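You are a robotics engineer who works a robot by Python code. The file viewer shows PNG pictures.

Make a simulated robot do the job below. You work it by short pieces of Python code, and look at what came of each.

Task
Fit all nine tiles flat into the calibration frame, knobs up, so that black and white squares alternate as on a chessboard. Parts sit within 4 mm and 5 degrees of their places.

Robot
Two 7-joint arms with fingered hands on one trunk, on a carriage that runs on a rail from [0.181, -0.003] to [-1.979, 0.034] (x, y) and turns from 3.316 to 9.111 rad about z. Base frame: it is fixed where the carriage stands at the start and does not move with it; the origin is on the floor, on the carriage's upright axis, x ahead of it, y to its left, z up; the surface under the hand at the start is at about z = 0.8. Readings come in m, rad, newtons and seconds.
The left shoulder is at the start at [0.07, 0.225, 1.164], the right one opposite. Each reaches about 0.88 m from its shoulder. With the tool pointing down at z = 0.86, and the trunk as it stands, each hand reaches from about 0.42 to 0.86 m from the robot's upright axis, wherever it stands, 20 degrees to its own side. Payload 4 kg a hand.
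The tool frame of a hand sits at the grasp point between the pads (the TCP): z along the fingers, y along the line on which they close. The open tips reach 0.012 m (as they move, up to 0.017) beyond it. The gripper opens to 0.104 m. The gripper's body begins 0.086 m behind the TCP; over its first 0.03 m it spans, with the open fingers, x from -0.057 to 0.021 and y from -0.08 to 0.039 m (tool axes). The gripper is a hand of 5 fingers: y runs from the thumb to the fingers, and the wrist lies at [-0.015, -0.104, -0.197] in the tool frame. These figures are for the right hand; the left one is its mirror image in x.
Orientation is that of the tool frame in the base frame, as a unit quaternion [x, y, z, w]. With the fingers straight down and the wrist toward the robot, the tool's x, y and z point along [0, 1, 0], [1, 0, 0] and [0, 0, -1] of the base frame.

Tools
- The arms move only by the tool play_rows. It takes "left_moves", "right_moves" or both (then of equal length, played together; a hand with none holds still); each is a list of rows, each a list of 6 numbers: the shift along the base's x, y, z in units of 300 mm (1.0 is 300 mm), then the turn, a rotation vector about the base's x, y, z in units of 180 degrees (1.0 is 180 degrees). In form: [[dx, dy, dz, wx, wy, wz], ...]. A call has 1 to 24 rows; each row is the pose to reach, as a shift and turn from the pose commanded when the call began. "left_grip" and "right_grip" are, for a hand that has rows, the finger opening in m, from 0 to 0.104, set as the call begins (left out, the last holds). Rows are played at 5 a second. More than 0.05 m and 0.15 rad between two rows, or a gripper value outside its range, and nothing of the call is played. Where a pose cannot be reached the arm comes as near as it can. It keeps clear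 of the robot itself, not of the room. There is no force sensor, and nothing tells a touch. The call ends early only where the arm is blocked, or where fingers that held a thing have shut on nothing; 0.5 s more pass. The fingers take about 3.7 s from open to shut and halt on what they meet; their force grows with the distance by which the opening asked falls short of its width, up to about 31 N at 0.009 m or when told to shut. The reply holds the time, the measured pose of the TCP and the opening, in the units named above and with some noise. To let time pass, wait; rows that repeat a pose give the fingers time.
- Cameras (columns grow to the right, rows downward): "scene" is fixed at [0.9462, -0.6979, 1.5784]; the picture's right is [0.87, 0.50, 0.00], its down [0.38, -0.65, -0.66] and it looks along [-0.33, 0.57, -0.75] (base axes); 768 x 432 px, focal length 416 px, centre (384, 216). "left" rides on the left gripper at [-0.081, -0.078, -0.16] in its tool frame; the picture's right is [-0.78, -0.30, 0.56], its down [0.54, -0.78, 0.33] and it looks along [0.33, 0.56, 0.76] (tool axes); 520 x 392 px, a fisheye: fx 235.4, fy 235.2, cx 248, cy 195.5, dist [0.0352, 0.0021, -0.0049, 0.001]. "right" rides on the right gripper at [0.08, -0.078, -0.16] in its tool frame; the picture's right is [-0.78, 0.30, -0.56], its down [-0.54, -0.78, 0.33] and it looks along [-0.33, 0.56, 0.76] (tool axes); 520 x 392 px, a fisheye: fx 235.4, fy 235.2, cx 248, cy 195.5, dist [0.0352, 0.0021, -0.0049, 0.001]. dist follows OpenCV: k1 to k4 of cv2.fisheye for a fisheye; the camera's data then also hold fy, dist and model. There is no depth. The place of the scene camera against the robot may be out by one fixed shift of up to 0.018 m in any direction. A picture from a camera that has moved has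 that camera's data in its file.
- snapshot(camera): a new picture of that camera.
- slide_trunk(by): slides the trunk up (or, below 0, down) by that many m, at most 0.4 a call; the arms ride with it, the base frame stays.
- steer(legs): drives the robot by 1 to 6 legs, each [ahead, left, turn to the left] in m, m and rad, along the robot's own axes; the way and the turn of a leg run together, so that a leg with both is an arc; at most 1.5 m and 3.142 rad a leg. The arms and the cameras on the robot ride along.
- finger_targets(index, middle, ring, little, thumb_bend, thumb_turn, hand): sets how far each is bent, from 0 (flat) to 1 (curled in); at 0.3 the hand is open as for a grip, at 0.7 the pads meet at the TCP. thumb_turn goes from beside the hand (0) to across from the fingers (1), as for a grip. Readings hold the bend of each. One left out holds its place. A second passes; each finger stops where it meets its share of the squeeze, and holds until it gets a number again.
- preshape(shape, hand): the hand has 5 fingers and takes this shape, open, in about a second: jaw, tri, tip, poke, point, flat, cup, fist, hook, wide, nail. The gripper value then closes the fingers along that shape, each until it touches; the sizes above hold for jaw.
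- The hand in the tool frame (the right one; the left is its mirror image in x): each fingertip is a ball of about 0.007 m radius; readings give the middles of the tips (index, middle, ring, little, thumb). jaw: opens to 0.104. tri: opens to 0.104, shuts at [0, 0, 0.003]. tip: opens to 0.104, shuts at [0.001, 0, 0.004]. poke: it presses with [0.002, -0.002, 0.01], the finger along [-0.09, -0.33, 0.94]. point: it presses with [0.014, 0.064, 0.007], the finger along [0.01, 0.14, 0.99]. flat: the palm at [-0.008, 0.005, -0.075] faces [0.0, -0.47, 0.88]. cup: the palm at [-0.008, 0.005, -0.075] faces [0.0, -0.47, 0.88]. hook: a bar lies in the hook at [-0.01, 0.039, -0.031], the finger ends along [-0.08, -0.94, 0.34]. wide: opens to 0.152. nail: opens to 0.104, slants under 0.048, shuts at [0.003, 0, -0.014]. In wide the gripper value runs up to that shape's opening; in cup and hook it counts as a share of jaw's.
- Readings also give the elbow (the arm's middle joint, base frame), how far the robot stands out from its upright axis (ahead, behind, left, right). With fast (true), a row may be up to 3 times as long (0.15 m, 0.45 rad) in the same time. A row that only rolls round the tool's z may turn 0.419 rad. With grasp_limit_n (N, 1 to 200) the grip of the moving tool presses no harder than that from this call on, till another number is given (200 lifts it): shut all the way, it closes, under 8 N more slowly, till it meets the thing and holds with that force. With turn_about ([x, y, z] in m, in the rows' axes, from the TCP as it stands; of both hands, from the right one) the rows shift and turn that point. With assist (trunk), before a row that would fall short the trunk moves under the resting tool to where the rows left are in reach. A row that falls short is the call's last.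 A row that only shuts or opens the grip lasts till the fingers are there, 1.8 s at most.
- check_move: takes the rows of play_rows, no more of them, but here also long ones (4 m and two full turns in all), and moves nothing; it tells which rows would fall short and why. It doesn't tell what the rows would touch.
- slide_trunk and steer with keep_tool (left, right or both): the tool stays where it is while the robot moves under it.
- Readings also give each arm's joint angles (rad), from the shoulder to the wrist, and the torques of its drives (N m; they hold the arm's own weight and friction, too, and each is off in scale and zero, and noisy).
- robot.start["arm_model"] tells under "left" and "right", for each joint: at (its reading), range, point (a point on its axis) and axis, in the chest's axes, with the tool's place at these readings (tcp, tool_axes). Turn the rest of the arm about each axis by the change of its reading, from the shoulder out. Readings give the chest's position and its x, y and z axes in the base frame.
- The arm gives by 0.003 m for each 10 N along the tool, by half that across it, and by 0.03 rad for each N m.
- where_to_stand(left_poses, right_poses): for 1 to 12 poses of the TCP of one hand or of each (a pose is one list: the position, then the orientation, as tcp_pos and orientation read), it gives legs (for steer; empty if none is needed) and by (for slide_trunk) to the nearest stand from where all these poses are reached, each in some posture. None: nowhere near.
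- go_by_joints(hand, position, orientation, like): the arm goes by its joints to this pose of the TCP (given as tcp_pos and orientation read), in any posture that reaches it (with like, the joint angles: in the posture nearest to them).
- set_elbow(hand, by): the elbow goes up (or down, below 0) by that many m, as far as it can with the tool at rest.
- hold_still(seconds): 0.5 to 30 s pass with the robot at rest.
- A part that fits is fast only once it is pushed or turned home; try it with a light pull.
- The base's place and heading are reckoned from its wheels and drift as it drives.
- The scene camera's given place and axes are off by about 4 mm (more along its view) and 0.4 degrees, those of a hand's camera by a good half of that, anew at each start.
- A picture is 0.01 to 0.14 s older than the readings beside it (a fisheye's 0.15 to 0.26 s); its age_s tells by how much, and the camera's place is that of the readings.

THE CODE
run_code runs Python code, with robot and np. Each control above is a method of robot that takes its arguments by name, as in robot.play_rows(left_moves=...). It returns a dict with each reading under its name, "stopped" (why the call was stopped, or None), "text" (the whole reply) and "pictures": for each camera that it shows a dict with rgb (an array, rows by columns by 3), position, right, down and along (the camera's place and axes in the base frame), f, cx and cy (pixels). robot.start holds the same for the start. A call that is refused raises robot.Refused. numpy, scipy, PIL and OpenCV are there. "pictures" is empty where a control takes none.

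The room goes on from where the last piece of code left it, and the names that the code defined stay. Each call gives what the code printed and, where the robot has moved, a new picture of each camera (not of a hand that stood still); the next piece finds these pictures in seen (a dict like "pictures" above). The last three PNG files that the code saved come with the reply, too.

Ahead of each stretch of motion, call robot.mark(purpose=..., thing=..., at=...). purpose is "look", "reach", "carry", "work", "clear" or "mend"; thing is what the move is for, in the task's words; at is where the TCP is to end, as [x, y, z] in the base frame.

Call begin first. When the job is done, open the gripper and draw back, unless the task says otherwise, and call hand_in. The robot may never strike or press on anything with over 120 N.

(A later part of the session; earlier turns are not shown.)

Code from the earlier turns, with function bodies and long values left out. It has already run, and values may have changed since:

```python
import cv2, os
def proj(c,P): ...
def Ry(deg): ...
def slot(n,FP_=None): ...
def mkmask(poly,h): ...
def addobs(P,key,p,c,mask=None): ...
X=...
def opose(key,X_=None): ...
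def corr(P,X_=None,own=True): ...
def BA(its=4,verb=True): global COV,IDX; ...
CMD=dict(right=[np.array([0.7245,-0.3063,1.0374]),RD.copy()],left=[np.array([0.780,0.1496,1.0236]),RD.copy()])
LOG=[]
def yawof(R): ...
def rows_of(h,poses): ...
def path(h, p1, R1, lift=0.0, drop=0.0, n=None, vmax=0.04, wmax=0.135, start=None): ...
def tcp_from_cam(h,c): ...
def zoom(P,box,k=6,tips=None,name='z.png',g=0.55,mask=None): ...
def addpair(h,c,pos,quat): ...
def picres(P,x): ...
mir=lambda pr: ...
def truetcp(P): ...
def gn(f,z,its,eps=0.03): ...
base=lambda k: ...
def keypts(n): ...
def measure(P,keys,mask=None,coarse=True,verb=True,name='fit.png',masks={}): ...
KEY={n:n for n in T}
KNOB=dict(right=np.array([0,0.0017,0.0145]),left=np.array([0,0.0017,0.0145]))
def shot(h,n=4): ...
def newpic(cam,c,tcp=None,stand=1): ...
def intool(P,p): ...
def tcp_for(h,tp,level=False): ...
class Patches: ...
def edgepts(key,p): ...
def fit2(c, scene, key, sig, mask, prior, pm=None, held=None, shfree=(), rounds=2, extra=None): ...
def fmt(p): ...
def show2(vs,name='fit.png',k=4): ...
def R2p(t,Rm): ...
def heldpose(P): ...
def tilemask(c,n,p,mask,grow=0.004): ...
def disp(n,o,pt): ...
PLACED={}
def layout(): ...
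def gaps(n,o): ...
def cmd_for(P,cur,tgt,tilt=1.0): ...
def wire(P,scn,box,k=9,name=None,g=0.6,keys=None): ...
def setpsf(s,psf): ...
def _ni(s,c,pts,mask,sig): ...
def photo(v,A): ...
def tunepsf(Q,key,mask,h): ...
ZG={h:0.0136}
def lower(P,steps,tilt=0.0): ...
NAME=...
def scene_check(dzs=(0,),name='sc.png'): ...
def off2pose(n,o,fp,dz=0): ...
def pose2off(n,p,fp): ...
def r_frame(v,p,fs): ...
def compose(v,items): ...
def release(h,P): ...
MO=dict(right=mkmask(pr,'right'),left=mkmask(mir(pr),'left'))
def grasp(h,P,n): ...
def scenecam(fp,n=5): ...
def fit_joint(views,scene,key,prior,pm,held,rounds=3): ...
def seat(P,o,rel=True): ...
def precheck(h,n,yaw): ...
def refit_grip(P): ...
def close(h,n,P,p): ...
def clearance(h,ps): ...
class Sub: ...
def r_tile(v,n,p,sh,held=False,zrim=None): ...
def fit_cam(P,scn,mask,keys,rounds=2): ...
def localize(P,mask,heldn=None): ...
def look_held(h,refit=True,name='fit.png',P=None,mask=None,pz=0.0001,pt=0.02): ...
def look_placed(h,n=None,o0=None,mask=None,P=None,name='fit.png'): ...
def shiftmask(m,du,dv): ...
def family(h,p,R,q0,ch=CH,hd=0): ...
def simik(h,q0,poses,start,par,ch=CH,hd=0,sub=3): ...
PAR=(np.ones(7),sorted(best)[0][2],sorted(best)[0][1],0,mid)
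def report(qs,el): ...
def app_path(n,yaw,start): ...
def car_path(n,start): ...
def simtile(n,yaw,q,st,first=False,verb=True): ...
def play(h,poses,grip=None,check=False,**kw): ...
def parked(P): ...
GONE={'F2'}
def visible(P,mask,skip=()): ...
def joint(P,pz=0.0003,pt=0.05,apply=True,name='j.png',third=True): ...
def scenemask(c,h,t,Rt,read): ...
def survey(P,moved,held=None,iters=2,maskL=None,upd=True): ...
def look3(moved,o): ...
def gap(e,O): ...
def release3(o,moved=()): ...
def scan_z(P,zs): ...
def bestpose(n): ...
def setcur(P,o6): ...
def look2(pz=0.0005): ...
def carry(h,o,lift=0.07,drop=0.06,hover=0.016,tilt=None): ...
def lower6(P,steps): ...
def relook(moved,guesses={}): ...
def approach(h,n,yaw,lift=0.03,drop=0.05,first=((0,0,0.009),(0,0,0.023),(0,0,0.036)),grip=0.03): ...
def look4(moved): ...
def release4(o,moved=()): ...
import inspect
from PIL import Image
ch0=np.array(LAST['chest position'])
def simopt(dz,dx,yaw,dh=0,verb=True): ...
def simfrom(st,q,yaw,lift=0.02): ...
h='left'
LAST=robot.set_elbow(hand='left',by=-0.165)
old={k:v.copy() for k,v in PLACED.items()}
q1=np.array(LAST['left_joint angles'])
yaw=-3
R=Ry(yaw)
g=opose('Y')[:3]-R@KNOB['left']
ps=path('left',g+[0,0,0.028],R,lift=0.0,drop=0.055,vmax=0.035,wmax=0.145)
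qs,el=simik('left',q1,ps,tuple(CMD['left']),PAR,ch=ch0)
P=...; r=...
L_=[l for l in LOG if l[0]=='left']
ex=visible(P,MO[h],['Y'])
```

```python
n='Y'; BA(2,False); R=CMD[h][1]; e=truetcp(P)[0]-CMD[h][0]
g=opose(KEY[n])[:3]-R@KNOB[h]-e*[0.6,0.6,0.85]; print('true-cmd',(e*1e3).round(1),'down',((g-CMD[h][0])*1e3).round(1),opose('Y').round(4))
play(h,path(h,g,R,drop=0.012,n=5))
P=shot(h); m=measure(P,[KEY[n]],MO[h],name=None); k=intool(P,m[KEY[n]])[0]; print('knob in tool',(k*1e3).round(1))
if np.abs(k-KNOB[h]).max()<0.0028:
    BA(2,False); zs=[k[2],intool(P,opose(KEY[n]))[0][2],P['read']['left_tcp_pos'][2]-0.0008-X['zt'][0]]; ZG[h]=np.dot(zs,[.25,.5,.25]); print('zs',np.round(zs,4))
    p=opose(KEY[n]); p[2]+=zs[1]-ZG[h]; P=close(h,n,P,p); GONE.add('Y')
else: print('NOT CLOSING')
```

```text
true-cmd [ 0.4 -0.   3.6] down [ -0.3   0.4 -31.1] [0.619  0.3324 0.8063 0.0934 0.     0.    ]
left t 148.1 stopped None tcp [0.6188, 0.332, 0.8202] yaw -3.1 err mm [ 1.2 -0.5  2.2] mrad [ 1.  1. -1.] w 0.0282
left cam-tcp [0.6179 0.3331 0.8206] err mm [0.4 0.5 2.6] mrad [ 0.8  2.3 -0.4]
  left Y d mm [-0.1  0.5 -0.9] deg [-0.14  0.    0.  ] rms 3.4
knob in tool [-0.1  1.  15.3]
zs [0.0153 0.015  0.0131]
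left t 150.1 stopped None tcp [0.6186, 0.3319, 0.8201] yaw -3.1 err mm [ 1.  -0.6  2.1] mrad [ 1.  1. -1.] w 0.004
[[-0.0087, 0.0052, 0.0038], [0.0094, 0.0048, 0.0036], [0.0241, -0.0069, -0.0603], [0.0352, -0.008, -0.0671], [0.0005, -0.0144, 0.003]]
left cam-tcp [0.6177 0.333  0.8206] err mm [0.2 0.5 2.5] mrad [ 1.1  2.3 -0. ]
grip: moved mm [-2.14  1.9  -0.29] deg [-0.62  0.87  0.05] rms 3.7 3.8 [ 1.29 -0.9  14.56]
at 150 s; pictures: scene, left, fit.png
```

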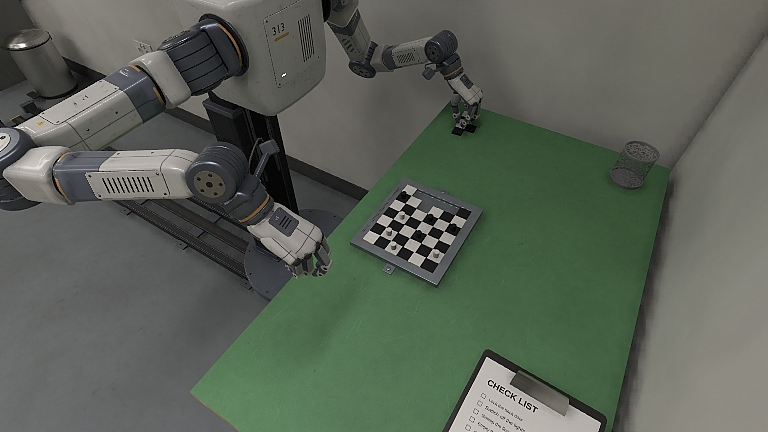

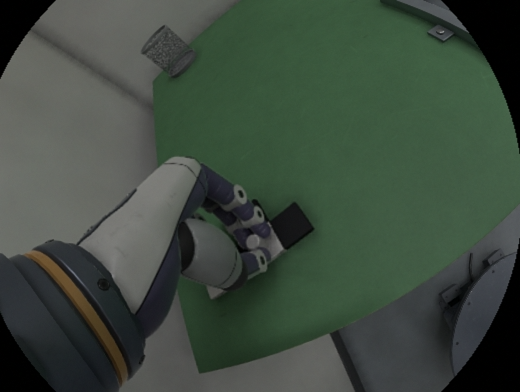

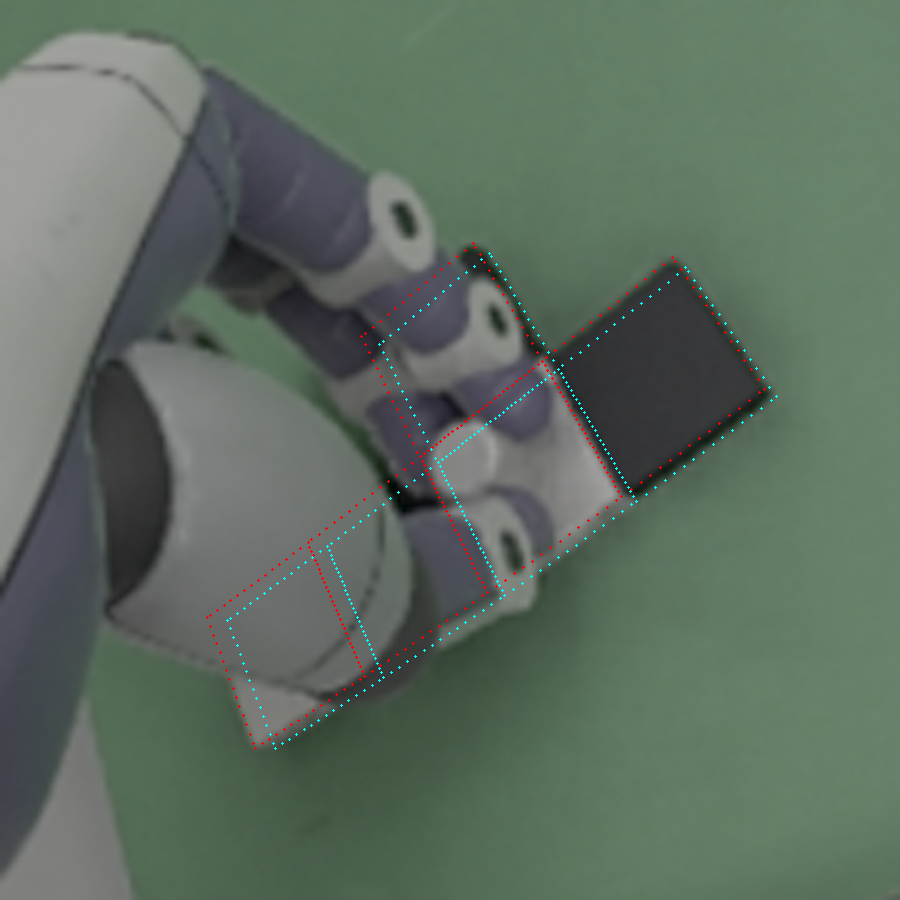

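```python
for k_,v_ in dict(S=[-0.94,1.22,-0.5],U=[0.86,-1.05,-0.05],F1=[-0.52,-1.3,-0.1],T4=[1.1,-1.83,0.0]).items(): PLACED[k_]=np.array(v_)
print(gaps('Y',[-0.1,2.2,-0.2]))
P=carry(h,[-0.1,2.2,-0.2],lift=0.06,hover=0.017,tilt=(3,0))
print(LAST['left_elbow'])
```

```text
{'+x#': 0.93, '+xT4': 1.81, '+ywall': -1.11, '-xS': 1.06, '-yS': 1.83, '-yT4': 4.43, '-yU': 3.54}
17 step 0.14 yaw -98.9 every row is in reach clear 0.0102
wall 0.045 table 0.053 margin 0.26 j4 end el [0.48 0.28 0.92]
left t 154.0 stopped None tcp [0.6739, -0.0012, 0.8453] yaw -98.7 err mm [ 0.2 -0.7  1.8] mrad [ 2. -0.  4.] w 0.0041
[[-0.0087, 0.0052, 0.0038], [0.0089, 0.0049, 0.0041], [0.0249, -0.0052, -0.0645], [0.0371, -0.0062, -0.0702], [0.0005, -0.0144, 0.003]] [0.717, 0.218, -0.675, 1.602, 1.126, -1.651, -0.833]
left cam-tcp [ 0.6737 -0.0013  0.8445] err mm [ 0.  -0.8  1. ] mrad [ 0.3 -0.7  4.7]
 cam fit [] [-1.8  1.7 -0.5  1.9 -3.8  0.5] -> [-1.6  2.3  0.1  3.2  2.7  0.2] rms 5.5
 in-hand change mm [-1.19  0.35 -0.02] deg [1.97 0.72 1.71] rms 8.2
 frame mm [0.12 0.11 0.  ] deg [0.06 0.   0.  ] rms 6.0
  placed T5 [-0.95 -0.71  0.05] was [-0.89 -0.81  0.03] n 36 rms 6.3
  placed I [-1.2  -0.95 -0.06] was [-1.25 -1.01 -0.05] n 17 rms 7.4
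  placed S [-0.98  1.19 -0.46] was [-0.94  1.22 -0.5 ] n 48 rms 6.2
  placed F2 [ 1.27 -1.49 -0.1 ] was [ 1.43 -1.43  0.22] n 7 rms 6.5
  placed F1 [-0.38 -1.31  0.05] was [-0.52 -1.3  -0.1 ] n 42 rms 6.5
  placed T4 [ 1.08 -1.97 -0.64] was [ 1.1  -1.83  0.  ] n 4 rms 5.7
 true-cmd mm [-1.6   1.5   1.19] knob in tool [ 0.05 -1.07 14.6 ] torq [15.15, -1.46, 4.6, 5.85, 0.41, 0.54, -0.03]
Y [dx dy yaw dz tx ty] [-3.    4.28  2.01 18.15  3.75  1.1 ] gaps {'+x#': 3.36, '+xT4': 3.09, '+ywall': -5.66, '-xS': -2.42, '-yS': 2.18, '-yT4': 6.15, '-yU': 7.43}
 cam fit [] [-1.  -2.   0.1  1.  -0.4 -0.7] -> [-0.1 -2.4 -0.1  3.3  1.5  1.7] rms 7.6
JOINT Y [-3.1   4.54  1.36 19.09  4.69  2.03] [(24, 8.0), (14, 11.0), (22, 6.3)] knob [-0.09 -1.37 13.68] {'+x#': 3.62, '+xT4': 3.69, '+ywall': -5.08, '-xS': -2.35, '-yS': 2.94, '-yT4': 6.57, '-yU': 7.18}
 cam fit [] [-0.9 -2.   0.1  1.  -0.4 -0.7] -> [-0.  -2.4 -0.1  3.3  1.6  1.7] rms 7.4
JOINT Y [-2.98  4.52  1.33 19.31  5.05  2.17] [(24, 8.1), (14, 11.5), (21, 6.3)] knob [ 0.03 -1.37 13.46] {'+x#': 3.51, '+xT4': 3.59, '+ywall': -5.01, '-xS': -2.22, '-yS': 2.94, '-yT4': 6.56, '-yU': 7.13}
[0.48, 0.2836, 0.9217]
at 154 s; pictures: scene, left, fit.png, j.png
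```

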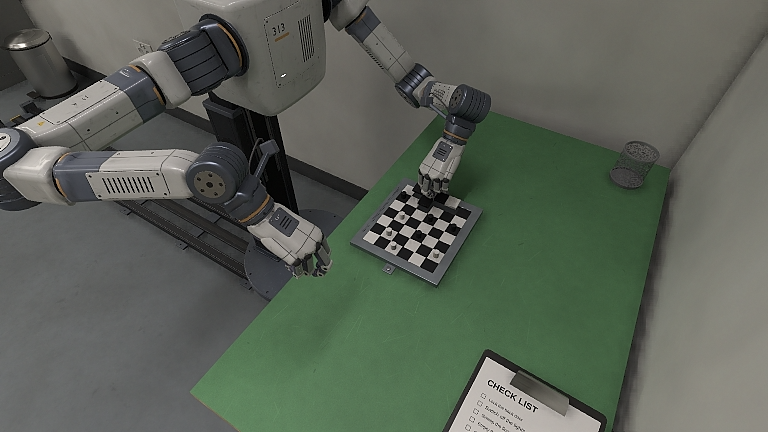

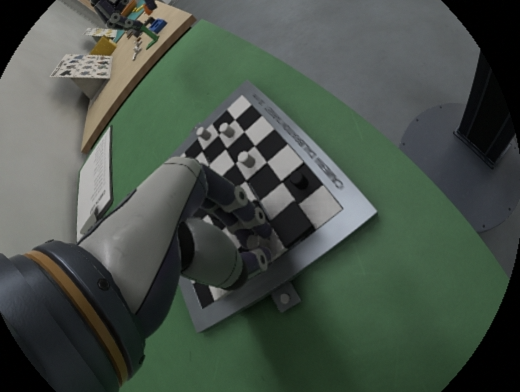

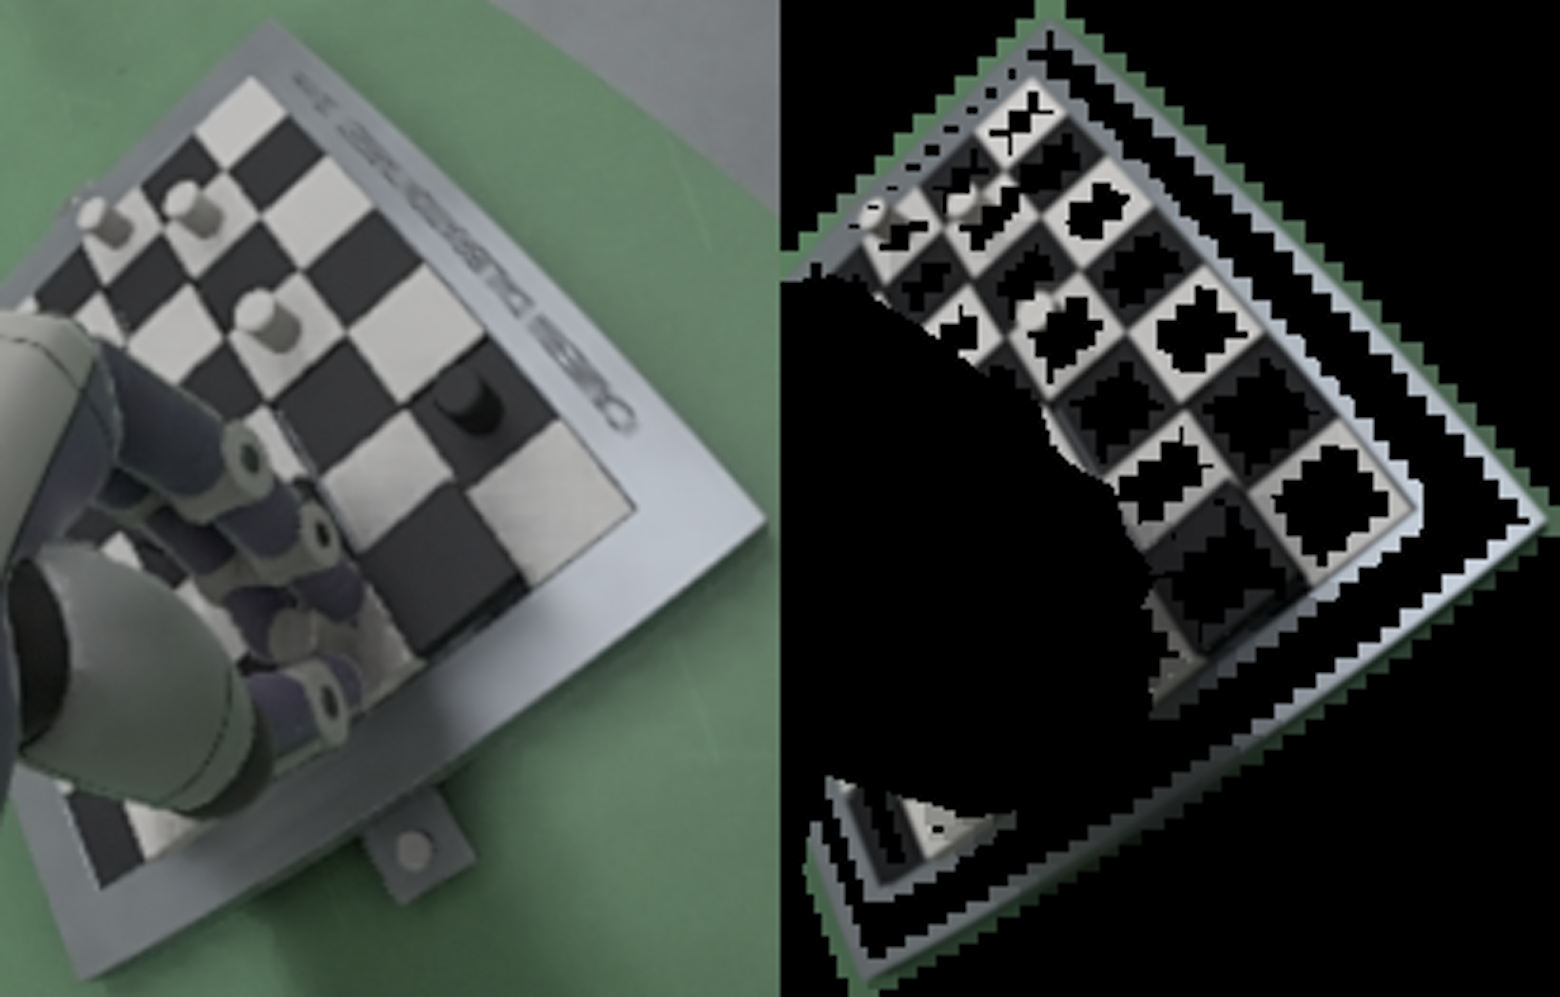

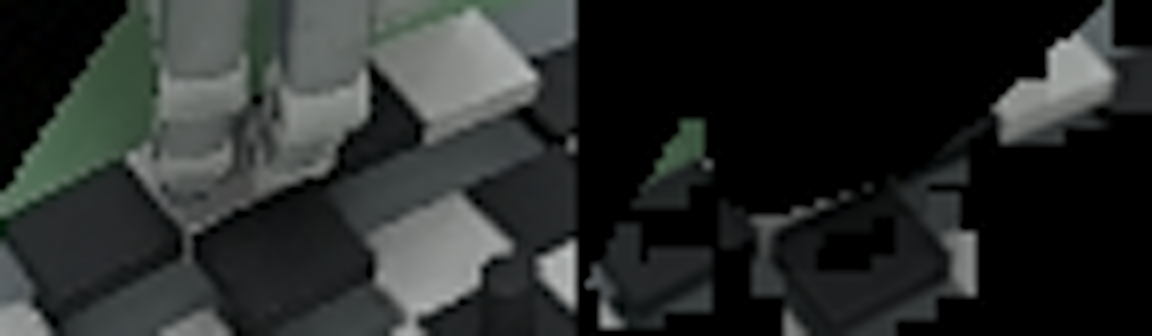

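```python
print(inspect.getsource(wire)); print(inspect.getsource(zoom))
P=look2(pz=0.002); joint(P,pz=0.002,name=None); joint(P,pz=0.002,name=None)
wire(P,{'Y':P['scn']['Y']},(180,160,350,320),6,'w1.png')
c3,m3=parked(P); 
def wirec(c,scn,box,k,name):
    im=cv2.resize(np.clip(np.array(c['rgb'],float)[box[1]:box[3],box[0]:box[2]]*1.4,0,255).astype(np.uint8),None,fx=k,fy=k,interpolation=cv2.INTER_CUBIC); return im
u=proj(c3,P['scn']['Y'][None,:3])[0].astype(int); print(u)
Image.fromarray(wirec(c3,None,(u[0]-50,u[1]-35,u[0]+50,u[1]+40),9,None)).save('w2.png')
```

```text
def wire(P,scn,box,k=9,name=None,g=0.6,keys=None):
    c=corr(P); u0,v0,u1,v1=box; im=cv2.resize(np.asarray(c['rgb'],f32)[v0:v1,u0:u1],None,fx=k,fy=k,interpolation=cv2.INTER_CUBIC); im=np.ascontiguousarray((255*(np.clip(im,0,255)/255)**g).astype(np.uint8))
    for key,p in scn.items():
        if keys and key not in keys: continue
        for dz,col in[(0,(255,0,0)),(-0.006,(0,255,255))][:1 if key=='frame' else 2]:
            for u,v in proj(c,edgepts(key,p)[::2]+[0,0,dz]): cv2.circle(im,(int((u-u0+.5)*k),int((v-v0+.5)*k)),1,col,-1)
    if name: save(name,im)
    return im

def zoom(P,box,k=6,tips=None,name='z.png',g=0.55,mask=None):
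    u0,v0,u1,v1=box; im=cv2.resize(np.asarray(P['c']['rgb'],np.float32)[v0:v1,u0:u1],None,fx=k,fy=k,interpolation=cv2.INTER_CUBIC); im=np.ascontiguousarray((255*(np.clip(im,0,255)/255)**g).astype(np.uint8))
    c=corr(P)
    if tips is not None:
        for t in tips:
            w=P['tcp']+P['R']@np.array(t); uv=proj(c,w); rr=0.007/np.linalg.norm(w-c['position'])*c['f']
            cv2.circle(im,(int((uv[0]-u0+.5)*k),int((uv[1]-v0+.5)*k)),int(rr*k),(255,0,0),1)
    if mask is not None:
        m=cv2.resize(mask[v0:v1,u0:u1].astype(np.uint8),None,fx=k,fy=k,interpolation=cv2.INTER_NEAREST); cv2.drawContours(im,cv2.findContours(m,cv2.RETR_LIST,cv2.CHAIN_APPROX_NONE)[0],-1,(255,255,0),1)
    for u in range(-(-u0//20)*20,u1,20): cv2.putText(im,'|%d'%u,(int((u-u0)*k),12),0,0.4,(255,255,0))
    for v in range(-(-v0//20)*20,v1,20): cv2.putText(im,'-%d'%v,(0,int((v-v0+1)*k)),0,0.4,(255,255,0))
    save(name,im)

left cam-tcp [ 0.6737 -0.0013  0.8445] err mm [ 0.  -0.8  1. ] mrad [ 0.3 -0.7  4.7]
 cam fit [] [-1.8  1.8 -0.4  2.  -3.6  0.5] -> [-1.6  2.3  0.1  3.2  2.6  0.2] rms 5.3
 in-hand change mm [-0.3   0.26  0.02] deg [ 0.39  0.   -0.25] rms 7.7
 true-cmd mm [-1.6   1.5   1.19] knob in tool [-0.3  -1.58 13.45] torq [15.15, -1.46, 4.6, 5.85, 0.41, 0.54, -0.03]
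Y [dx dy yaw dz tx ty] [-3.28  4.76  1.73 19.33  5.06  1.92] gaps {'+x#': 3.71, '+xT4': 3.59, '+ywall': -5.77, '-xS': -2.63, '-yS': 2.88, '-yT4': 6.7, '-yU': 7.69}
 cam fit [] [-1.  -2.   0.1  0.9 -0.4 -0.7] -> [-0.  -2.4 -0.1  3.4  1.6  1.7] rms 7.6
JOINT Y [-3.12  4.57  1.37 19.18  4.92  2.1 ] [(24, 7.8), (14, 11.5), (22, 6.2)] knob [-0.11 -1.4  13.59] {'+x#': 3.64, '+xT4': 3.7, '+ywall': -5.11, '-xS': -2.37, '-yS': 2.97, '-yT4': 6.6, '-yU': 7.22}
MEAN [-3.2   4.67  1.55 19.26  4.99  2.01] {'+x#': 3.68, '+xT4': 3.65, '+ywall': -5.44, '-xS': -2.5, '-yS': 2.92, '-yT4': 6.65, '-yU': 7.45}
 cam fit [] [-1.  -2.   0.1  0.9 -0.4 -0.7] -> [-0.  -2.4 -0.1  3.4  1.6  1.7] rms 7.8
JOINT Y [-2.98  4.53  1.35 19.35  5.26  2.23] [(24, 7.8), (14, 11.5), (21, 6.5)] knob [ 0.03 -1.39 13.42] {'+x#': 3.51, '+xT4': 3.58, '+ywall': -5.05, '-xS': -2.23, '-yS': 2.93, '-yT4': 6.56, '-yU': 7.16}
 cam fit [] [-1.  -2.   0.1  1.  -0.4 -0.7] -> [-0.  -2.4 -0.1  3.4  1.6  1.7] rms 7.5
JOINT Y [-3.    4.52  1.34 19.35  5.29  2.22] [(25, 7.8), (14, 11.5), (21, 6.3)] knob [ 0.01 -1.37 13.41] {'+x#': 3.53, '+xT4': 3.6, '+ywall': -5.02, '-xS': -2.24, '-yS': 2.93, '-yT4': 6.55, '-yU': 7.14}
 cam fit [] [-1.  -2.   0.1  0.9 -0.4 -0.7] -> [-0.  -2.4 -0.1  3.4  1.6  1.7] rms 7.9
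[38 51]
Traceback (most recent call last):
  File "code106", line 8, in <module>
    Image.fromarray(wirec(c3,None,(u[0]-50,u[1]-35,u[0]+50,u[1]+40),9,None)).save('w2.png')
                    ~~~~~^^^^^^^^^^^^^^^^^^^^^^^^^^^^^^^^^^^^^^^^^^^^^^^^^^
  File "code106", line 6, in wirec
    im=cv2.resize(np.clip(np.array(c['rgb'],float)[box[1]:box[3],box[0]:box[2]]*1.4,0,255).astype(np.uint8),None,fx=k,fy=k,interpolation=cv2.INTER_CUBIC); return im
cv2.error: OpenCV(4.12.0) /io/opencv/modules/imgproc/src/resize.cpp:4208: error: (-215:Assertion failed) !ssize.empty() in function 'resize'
at 154 s; pictures: w1.png
```

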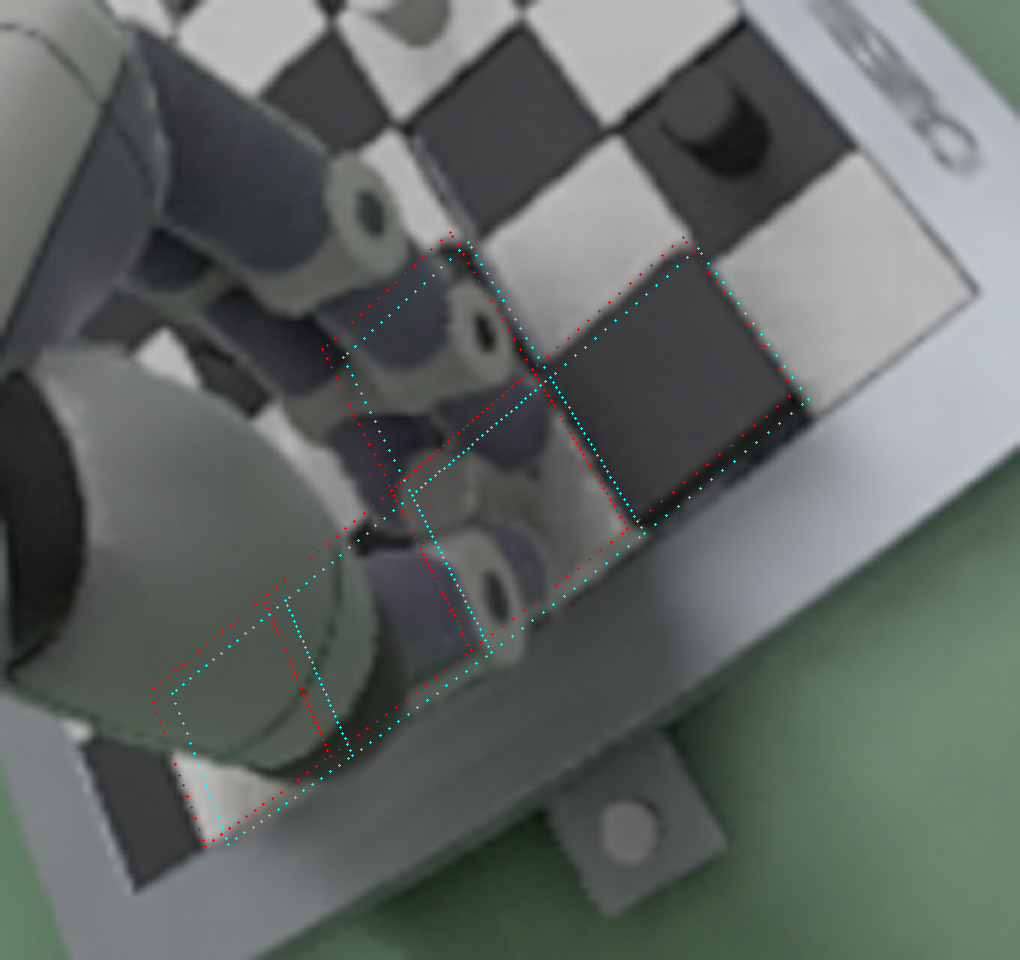

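```python
setcur(P,[-3.1,4.55,1.45,19.2,4.95,2.05])
robot.mark(purpose="carry",thing=NAME['Y'],at=(slot('Y',opose('frame'))[:3]+[0,0,0.014]).tolist())
lower6(P,[[-1.2,3.1,0.4,16.0,3.9,0.8],[-0.1,2.2,-0.2,13.0,3.3,0],[-0.1,2.2,-0.2,10.5,3.3,0]])
P=look2()
```

```text
move mm [ 2.45 -1.99 -8.65] deg [-1.68 -1.93 -1.7 ]
left t 155.0 stopped None tcp [0.6768, -0.0035, 0.8362] yaw -100.6 err mm [ 0.7 -1.   1.4] mrad [-2.  1.  1.] w 0.0041
[[-0.0087, 0.0052, 0.0038], [0.0089, 0.0049, 0.0041], [0.0249, -0.0052, -0.0645], [0.0371, -0.0062, -0.0702], [0.0005, -0.0144, 0.003]]
left cam-tcp [ 0.6759 -0.0026  0.8354] err mm [-0.2 -0.1  0.6] mrad [-1.   1.2 -1.7]
 cam fit [] [-1.4  1.5  0.3  2.7 -3.6  3. ] -> [-1.3  2.2  1.3  6.6  2.6  2.8] rms 5.6
 in-hand change mm [-0.04  0.15  0.01] deg [ 0.36  0.01 -0.22] rms 8.0
 true-cmd mm [-1.49  2.11  1.97] knob in tool [-0.15 -1.53 13.56] torq [15.13, -0.91, 4.91, 6.04, 0.67, 0.49, -0.09]
Y [dx dy yaw dz tx ty] [-0.05  2.94 -0.06 11.29  3.44 -0.06] gaps {'+x#': 0.91, '+xT4': 1.72, '+ywall': -1.74, '-xS': 1.08, '-yS': 2.46, '-yT4': 5.28, '-yU': 4.46}
 cam fit [] [-1.  -2.   0.2  1.  -0.6 -0.7] -> [-0.3 -2.4  0.   3.3  1.   1.4] rms 7.8
JOINT Y [ 0.39  2.63 -0.26 10.83  3.76  0.19] [(24, 8.9), (14, 16.6), (23, 8.1)] knob [ 0.32 -1.28 14.03] {'+x#': 0.42, '+xT4': 1.33, '+ywall': -1.59, '-xS': 1.57, '-yS': 2.31, '-yT4': 4.82, '-yU': 3.89}
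MEAN [ 0.17  2.79 -0.16 11.06  3.6   0.06] {'+x#': 0.66, '+xT4': 1.53, '+ywall': -1.67, '-xS': 1.32, '-yS': 2.39, '-yT4': 5.05, '-yU': 4.17}
at 155 s; pictures: scene, left
```

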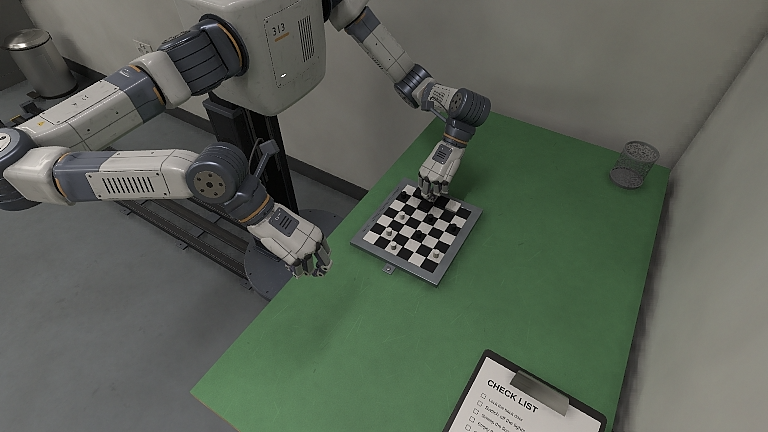

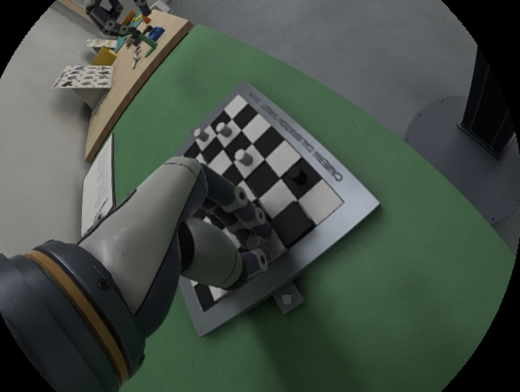

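```python
lower6(P,[[-0.15,2.4,-0.2,7.8,3.6,0],[-0.15,2.2,-0.2,5.2,3.6,0],[-0.15,1.6,-0.2,4.6,3.6,0],[-0.15,0.5,-0.2,4.5,3.6,0],[-0.15,-0.6,-0.2,4.4,3.6,0]])
PLACED['S']=np.array([-0.9,0.3,-0.5]); P=look4(['S'])
```

```text
move mm [-0.4  -3.38 -6.66] deg [ 0.   -0.06 -0.04]
left t 156.2 stopped None tcp [0.6768, -0.0054, 0.8278] yaw -100.6 err mm [ 1.1  0.5 -0.4] mrad [-2. -0.  1.] w 0.0041
[[-0.0087, 0.0052, 0.0038], [0.0089, 0.0049, 0.0041], [0.0249, -0.0052, -0.0645], [0.0371, -0.0062, -0.0702], [0.0005, -0.0144, 0.003]]
left cam-tcp [ 0.6765 -0.0056  0.8285] err mm [0.8 0.3 0.4] mrad [-2.7  1.5 -2.1]
 cam fit [] [-1.3  2.2 -1.4  0.5 -2.5  3.8] -> [-1.6  3.  -0.8  1.3 -1.2  4.3] rms 5.5
  left [-1.6  3.  -0.8  1.3 -1.2  4.3] 5.4
  right [ 0.  -3.   0.3  3.7  2.8  2. ] 7.0
  left [-1.5  2.9 -0.9  1.2 -0.6  3.9] 5.6
  right [-0.1 -2.8  0.1  3.2  1.6  1.8] 7.4
T5 [-0.94 -0.79  0.04] [(34, 6.5), (22, 17.6), (37, 8.2)]
I [-1.22 -0.97  0.02] [(17, 8.0), (21, 16.6), (29, 7.8)]
U [ 0.84 -1.09  0.12] [(3, 13.9), (20, 15.1), (24, 8.0)]
S [-1.03  1.24 -0.53] [(38, 5.5), (11, 17.7), (18, 10.4)]
F2 [ 1.47 -1.44  0.15] [(7, 6.4), (24, 17.4), (31, 9.2)]
L [ 0.81 -0.82 -0.28] [(19, 16.9), (26, 8.4)]
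F1 [-0.55 -1.4  -0.19] [(41, 7.1), (21, 19.1), (36, 9.9)]
T4 [ 1.12 -2.07  0.12] [(3, 5.8), (14, 15.8), (19, 9.2)]
S {'+xT4': 2.81, '+ywall': -0.13, '-xF1': -0.38, '-xwall': 0.08, '-yF1': 2.84}
 cam fit [] [-1.8  2.6 -1.2  0.9 -4.1  4.4] -> [-1.4  2.8 -0.8  1.7  0.1  3.5] rms 5.6
 in-hand change mm [-0.27  0.11  0.04] deg [ 0.53 -0.07 -0.27] rms 6.8
 true-cmd mm [-0.63  3.13 -0.44] knob in tool [-0.19 -1.46 13.75] torq [15.72, -1.91, 4.37, 5.57, 0.48, 0.46, -0.04]
Y [dx dy yaw dz tx ty] [ 0.48  0.55  0.34  1.96  3.17 -0.35] gaps {'+x#': 0.31, '+xT4': 0.9, '+ywall': 0.24, '-xS': 1.56, '-yS': -0.26, '-yT4': 3.19, '-yU': 2.57}
 cam fit [] [-1.  -2.1  0.1  0.8 -0.5 -0.8] -> [-0.2 -2.4  0.1  2.6  1.4  1.5] rms 7.6
JOINT Y [ 0.45  0.82 -0.08  2.49  2.92  0.17] [(24, 6.9), (14, 17.8), (20, 11.8)] knob [-0.25 -1.74 13.22] {'+x#': 0.41, '+xT4': 1.15, '+ywall': 0.37, '-xS': 1.64, '-yS': 0.34, '-yT4': 3.36, '-yU': 2.4}
MEAN [ 0.46  0.69  0.13  2.22  3.05 -0.09] {'+x#': 0.38, '+xT4': 1.08, '+ywall': 0.39, '-xS': 1.6, '-yS': 0.04, '-yT4': 3.38, '-yU': 2.54}
at 156 s; pictures: scene, left, z.png
```

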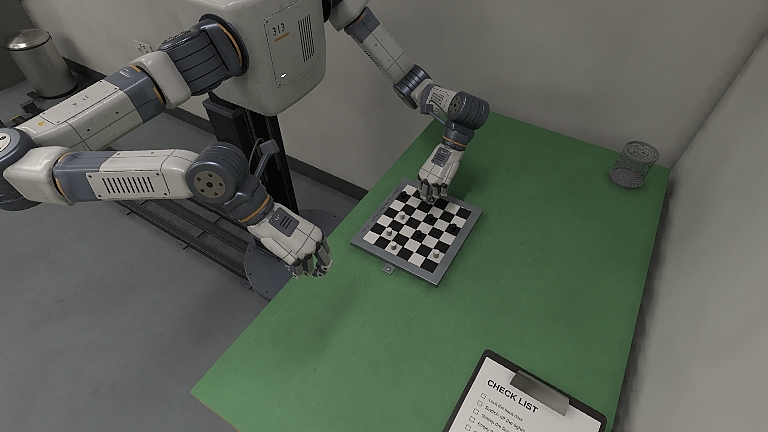

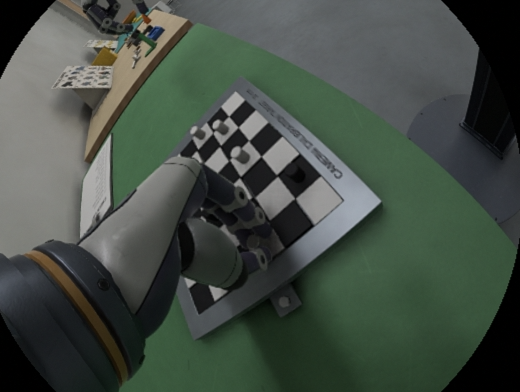

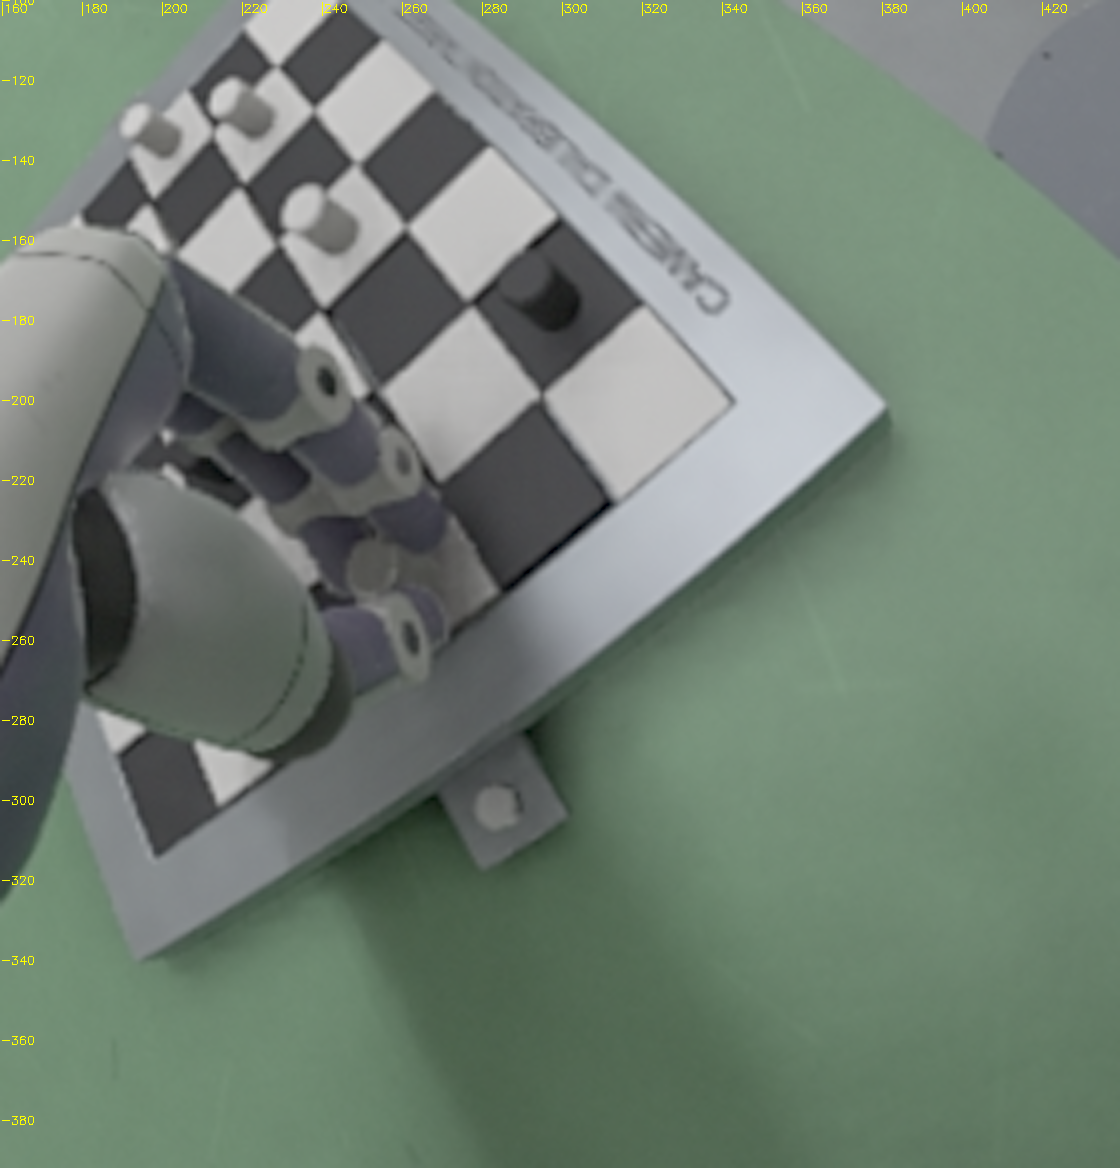

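```python
lower6(P,[[0.35,0.55,0.05,1.4,1.6,0],[0.25,0.5,0.0,0.3,0.3,0]])
P=look4(['S'])
```

```text
move mm [-0.2   0.46 -1.84] deg [-2.75  0.1  -0.13]
left t 156.9 stopped None tcp [0.6749, -0.0054, 0.8268] yaw -100.7 err mm [-0.6  0.   0.5] mrad [ 2. -2.  1.] w 0.0041
[[-0.0087, 0.0052, 0.0038], [0.0089, 0.0049, 0.0041], [0.0249, -0.0052, -0.0645], [0.0371, -0.0062, -0.0702], [0.0005, -0.0144, 0.003]]
left cam-tcp [ 0.6744 -0.0049  0.8268] err mm [-1.1  0.5  0.4] mrad [ 1.8 -0.7  3. ]
 cam fit [] [ 0.3  1.1 -0.   1.8 -4.7  2.1] -> [ 0.7  1.2 -0.1 16.1 -2.6  2.5] rms 6.0
  left [ 0.7  1.2 -0.  16.3 -2.3  2.4] 5.3
  right [-0.1 -2.7  0.5  2.8  2.5  1.8] 7.3
  left [ 0.7  1.1 -0.  16.8 -1.7  2. ] 5.7
  right [-0.1 -2.7  0.3  3.   2.2  1.8] 7.8
T5 [-0.95 -0.85  0.02] [(34, 6.4), (22, 17.6), (37, 8.6)]
I [-1.19 -0.96  0.01] [(17, 8.0), (21, 16.5), (29, 7.9)]
U [ 0.8 -1.1 -0. ] [(3, 9.4), (20, 15.3), (24, 8.5)]
S [-1.03 -0.1  -0.67] [(38, 6.2), (11, 18.1), (18, 12.0)]
F2 [ 1.45 -1.48  0.17] [(6, 7.6), (24, 17.2), (31, 9.5)]
L [ 0.8  -0.81 -0.35] [(19, 16.8), (26, 8.3)]
F1 [-0.55 -1.29 -0.08] [(41, 6.5), (21, 19.0), (35, 10.9)]
T4 [ 1.14 -2.1  -0.03] [(4, 3.8), (14, 16.2), (19, 10.3)]
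S {'+xT4': 2.92, '+ywall': 1.17, '-xF1': -0.47, '-xwall': 0.04, '-yF1': 1.25}
 cam fit [] [ 0.4  1.1 -0.8  9.8 -7.   2.3] -> [ 0.7  1.2  0.  15.4 -0.9  1.8] rms 5.6
 in-hand change mm [ 0.14 -0.06 -0.  ] deg [ 0.1   0.09 -0.04] rms 7.9
 true-cmd mm [-0.41  1.68  0.47] knob in tool [-0.07 -1.57 13.5 ] torq [14.77, -1.03, 4.63, 6.3, 0.69, 0.52, -0.11]
Y [dx dy yaw dz tx ty] [ 0.74 -0.97  0.32  1.26  1.43 -0.2 ] gaps {'+x#': 0.05, '+xT4': 0.71, '+ywall': 1.79, '-xS': 1.73, '-yS': -0.39, '-yT4': 1.59, '-yU': 0.95}
 cam fit [] [-1.  -2.1  0.2  0.9 -0.5 -0.7] -> [-0.1 -2.5  0.3  2.9  2.1  1.8] rms 8.2
JOINT Y [ 0.9  -0.86 -0.02  1.5   1.41  0.24] [(24, 7.9), (13, 16.2), (21, 11.3)] knob [ 0.07 -1.7  13.27] {'+x#': -0.02, '+xT4': 0.82, '+ywall': 2.09, '-xS': 1.97, '-yS': -0.01, '-yT4': 1.79, '-yU': 0.78}
MEAN [ 0.82 -0.91  0.15  1.38  1.42  0.02] {'+x#': 0.02, '+xT4': 0.77, '+ywall': 1.96, '-xS': 1.85, '-yS': -0.2, '-yT4': 1.69, '-yU': 0.87}
at 157 s; pictures: scene, z.png
```

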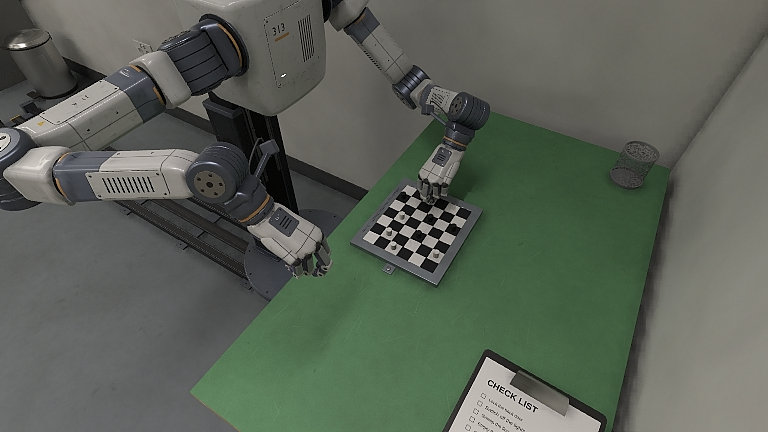

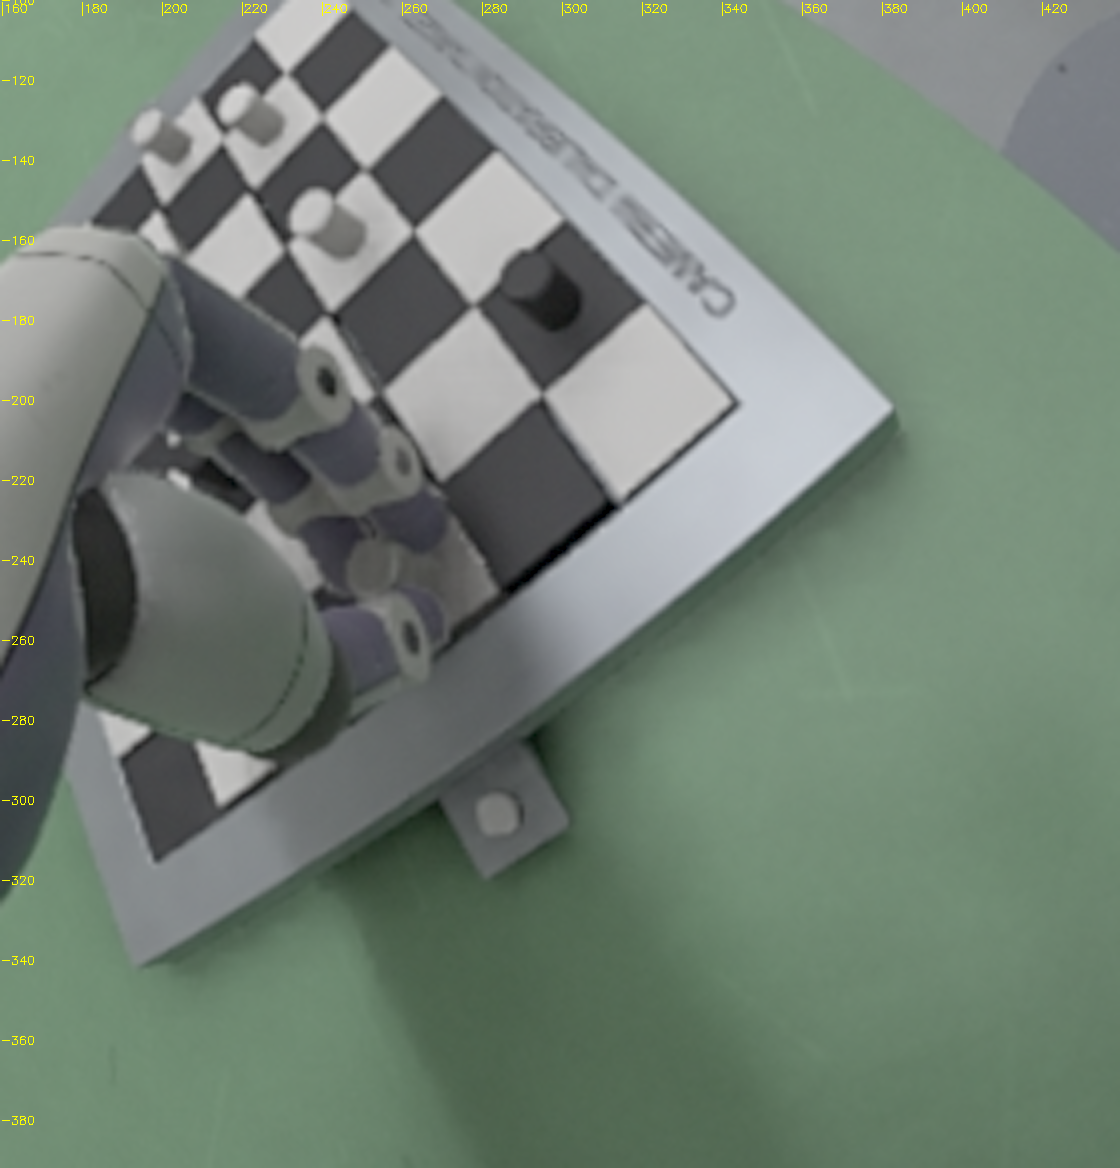

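```python
P=release4([0.8,-0.9,0.1],['S']); zoom(P,(160,100,440,392),k=4)
```

```text
left t 158.8 stopped None tcp [0.6763, -0.0056, 0.832] yaw -100.7 err mm [ 0.8 -0.2 -0.3] mrad [ 2. -2.  1.] w 0.0245
[[-0.0089, 0.0195, 0.0042], [0.0086, 0.0187, 0.0041], [0.0245, -0.0073, -0.0567], [0.0351, -0.0078, -0.0624], [0.0006, -0.0202, 0.0028]] [15.5, -1.51, 4.34, 5.98, 0.6, 0.36, -0.03]
left cam-tcp [ 0.6758 -0.0056  0.8319] err mm [ 0.3 -0.2 -0.4] mrad [ 0.2 -3.5  2.4]
 cam fit [] [-0.9  1.7 -1.7 -3.1 -1.4  2.5] -> [-1.2  2.2 -2.6  1.7  0.3  1.8] rms 5.8
  free fit Y [ 0.66 -1.28  0.4  -0.86  1.69 -0.73]
  placed Y [ 0.41 -0.89 -0.05] was [ 0.8 -0.9  0.1] n 28 rms 6.0
  placed F1 [-0.55 -1.42 -0.16] was [-0.55 -1.29 -0.08] n 35 rms 7.1
  placed F2 [ 1.52 -1.26  0.57] was [ 1.45 -1.48  0.17] n 4 rms 7.4
  placed S [-1.02 -0.2  -0.65] was [-1.03 -0.1  -0.67] n 43 rms 6.3
  placed I [-1.23 -0.66  0.07] was [-1.19 -0.96  0.01] n 17 rms 7.1
  placed T5 [-0.99 -0.69 -0.01] was [-0.95 -0.85  0.02] n 34 rms 6.6
  left [-1.3  2.3 -2.5  1.8 -0.4  2.4] 5.3
  right [ 0.1 -2.8  0.6  2.8  3.1  2.2] 7.1
  left [-1.2  2.2 -2.6  1.8  0.2  1.9] 5.9
  right [-0.  -2.6  0.4  2.4  1.9  1.8] 8.0
T5 [-0.93 -0.82  0.01] [(34, 6.6), (22, 17.4), (37, 8.4)]
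I [-1.19 -0.95  0.04] [(17, 7.1), (21, 16.4), (29, 7.8)]
U [ 0.77 -1.18  0.12] [(21, 15.1), (27, 8.4)]
S [-1.02 -0.24 -0.67] [(43, 6.3), (13, 18.5), (22, 11.0)]
F2 [ 1.49 -1.46  0.17] [(4, 8.1), (24, 17.3), (31, 9.2)]
L [ 0.81 -0.8  -0.31] [(19, 16.7), (26, 8.2)]
F1 [-0.59 -1.44 -0.15] [(35, 6.7), (21, 18.7), (35, 10.5)]
T4 [ 1.08 -2.06 -0.05] [(18, 16.2), (26, 10.3)]
Y [ 0.16 -1.4  -0.15] [(28, 6.0), (13, 18.2), (19, 10.1)]
Y {'+x#': 0.68, '+xT4': 1.57, '+ywall': 2.54, '-xS': 1.25, '-yS': -0.31, '-yT4': 1.11, '-yU': 0.17}
S {'+xT4': 2.86, '+xY': 1.25, '+yY': -0.31, '+ywall': 1.32, '-xF1': -0.44, '-xwall': 0.05, '-yF1': 1.27}
at 159 s; pictures: scene, left, fit.png, z.png
```

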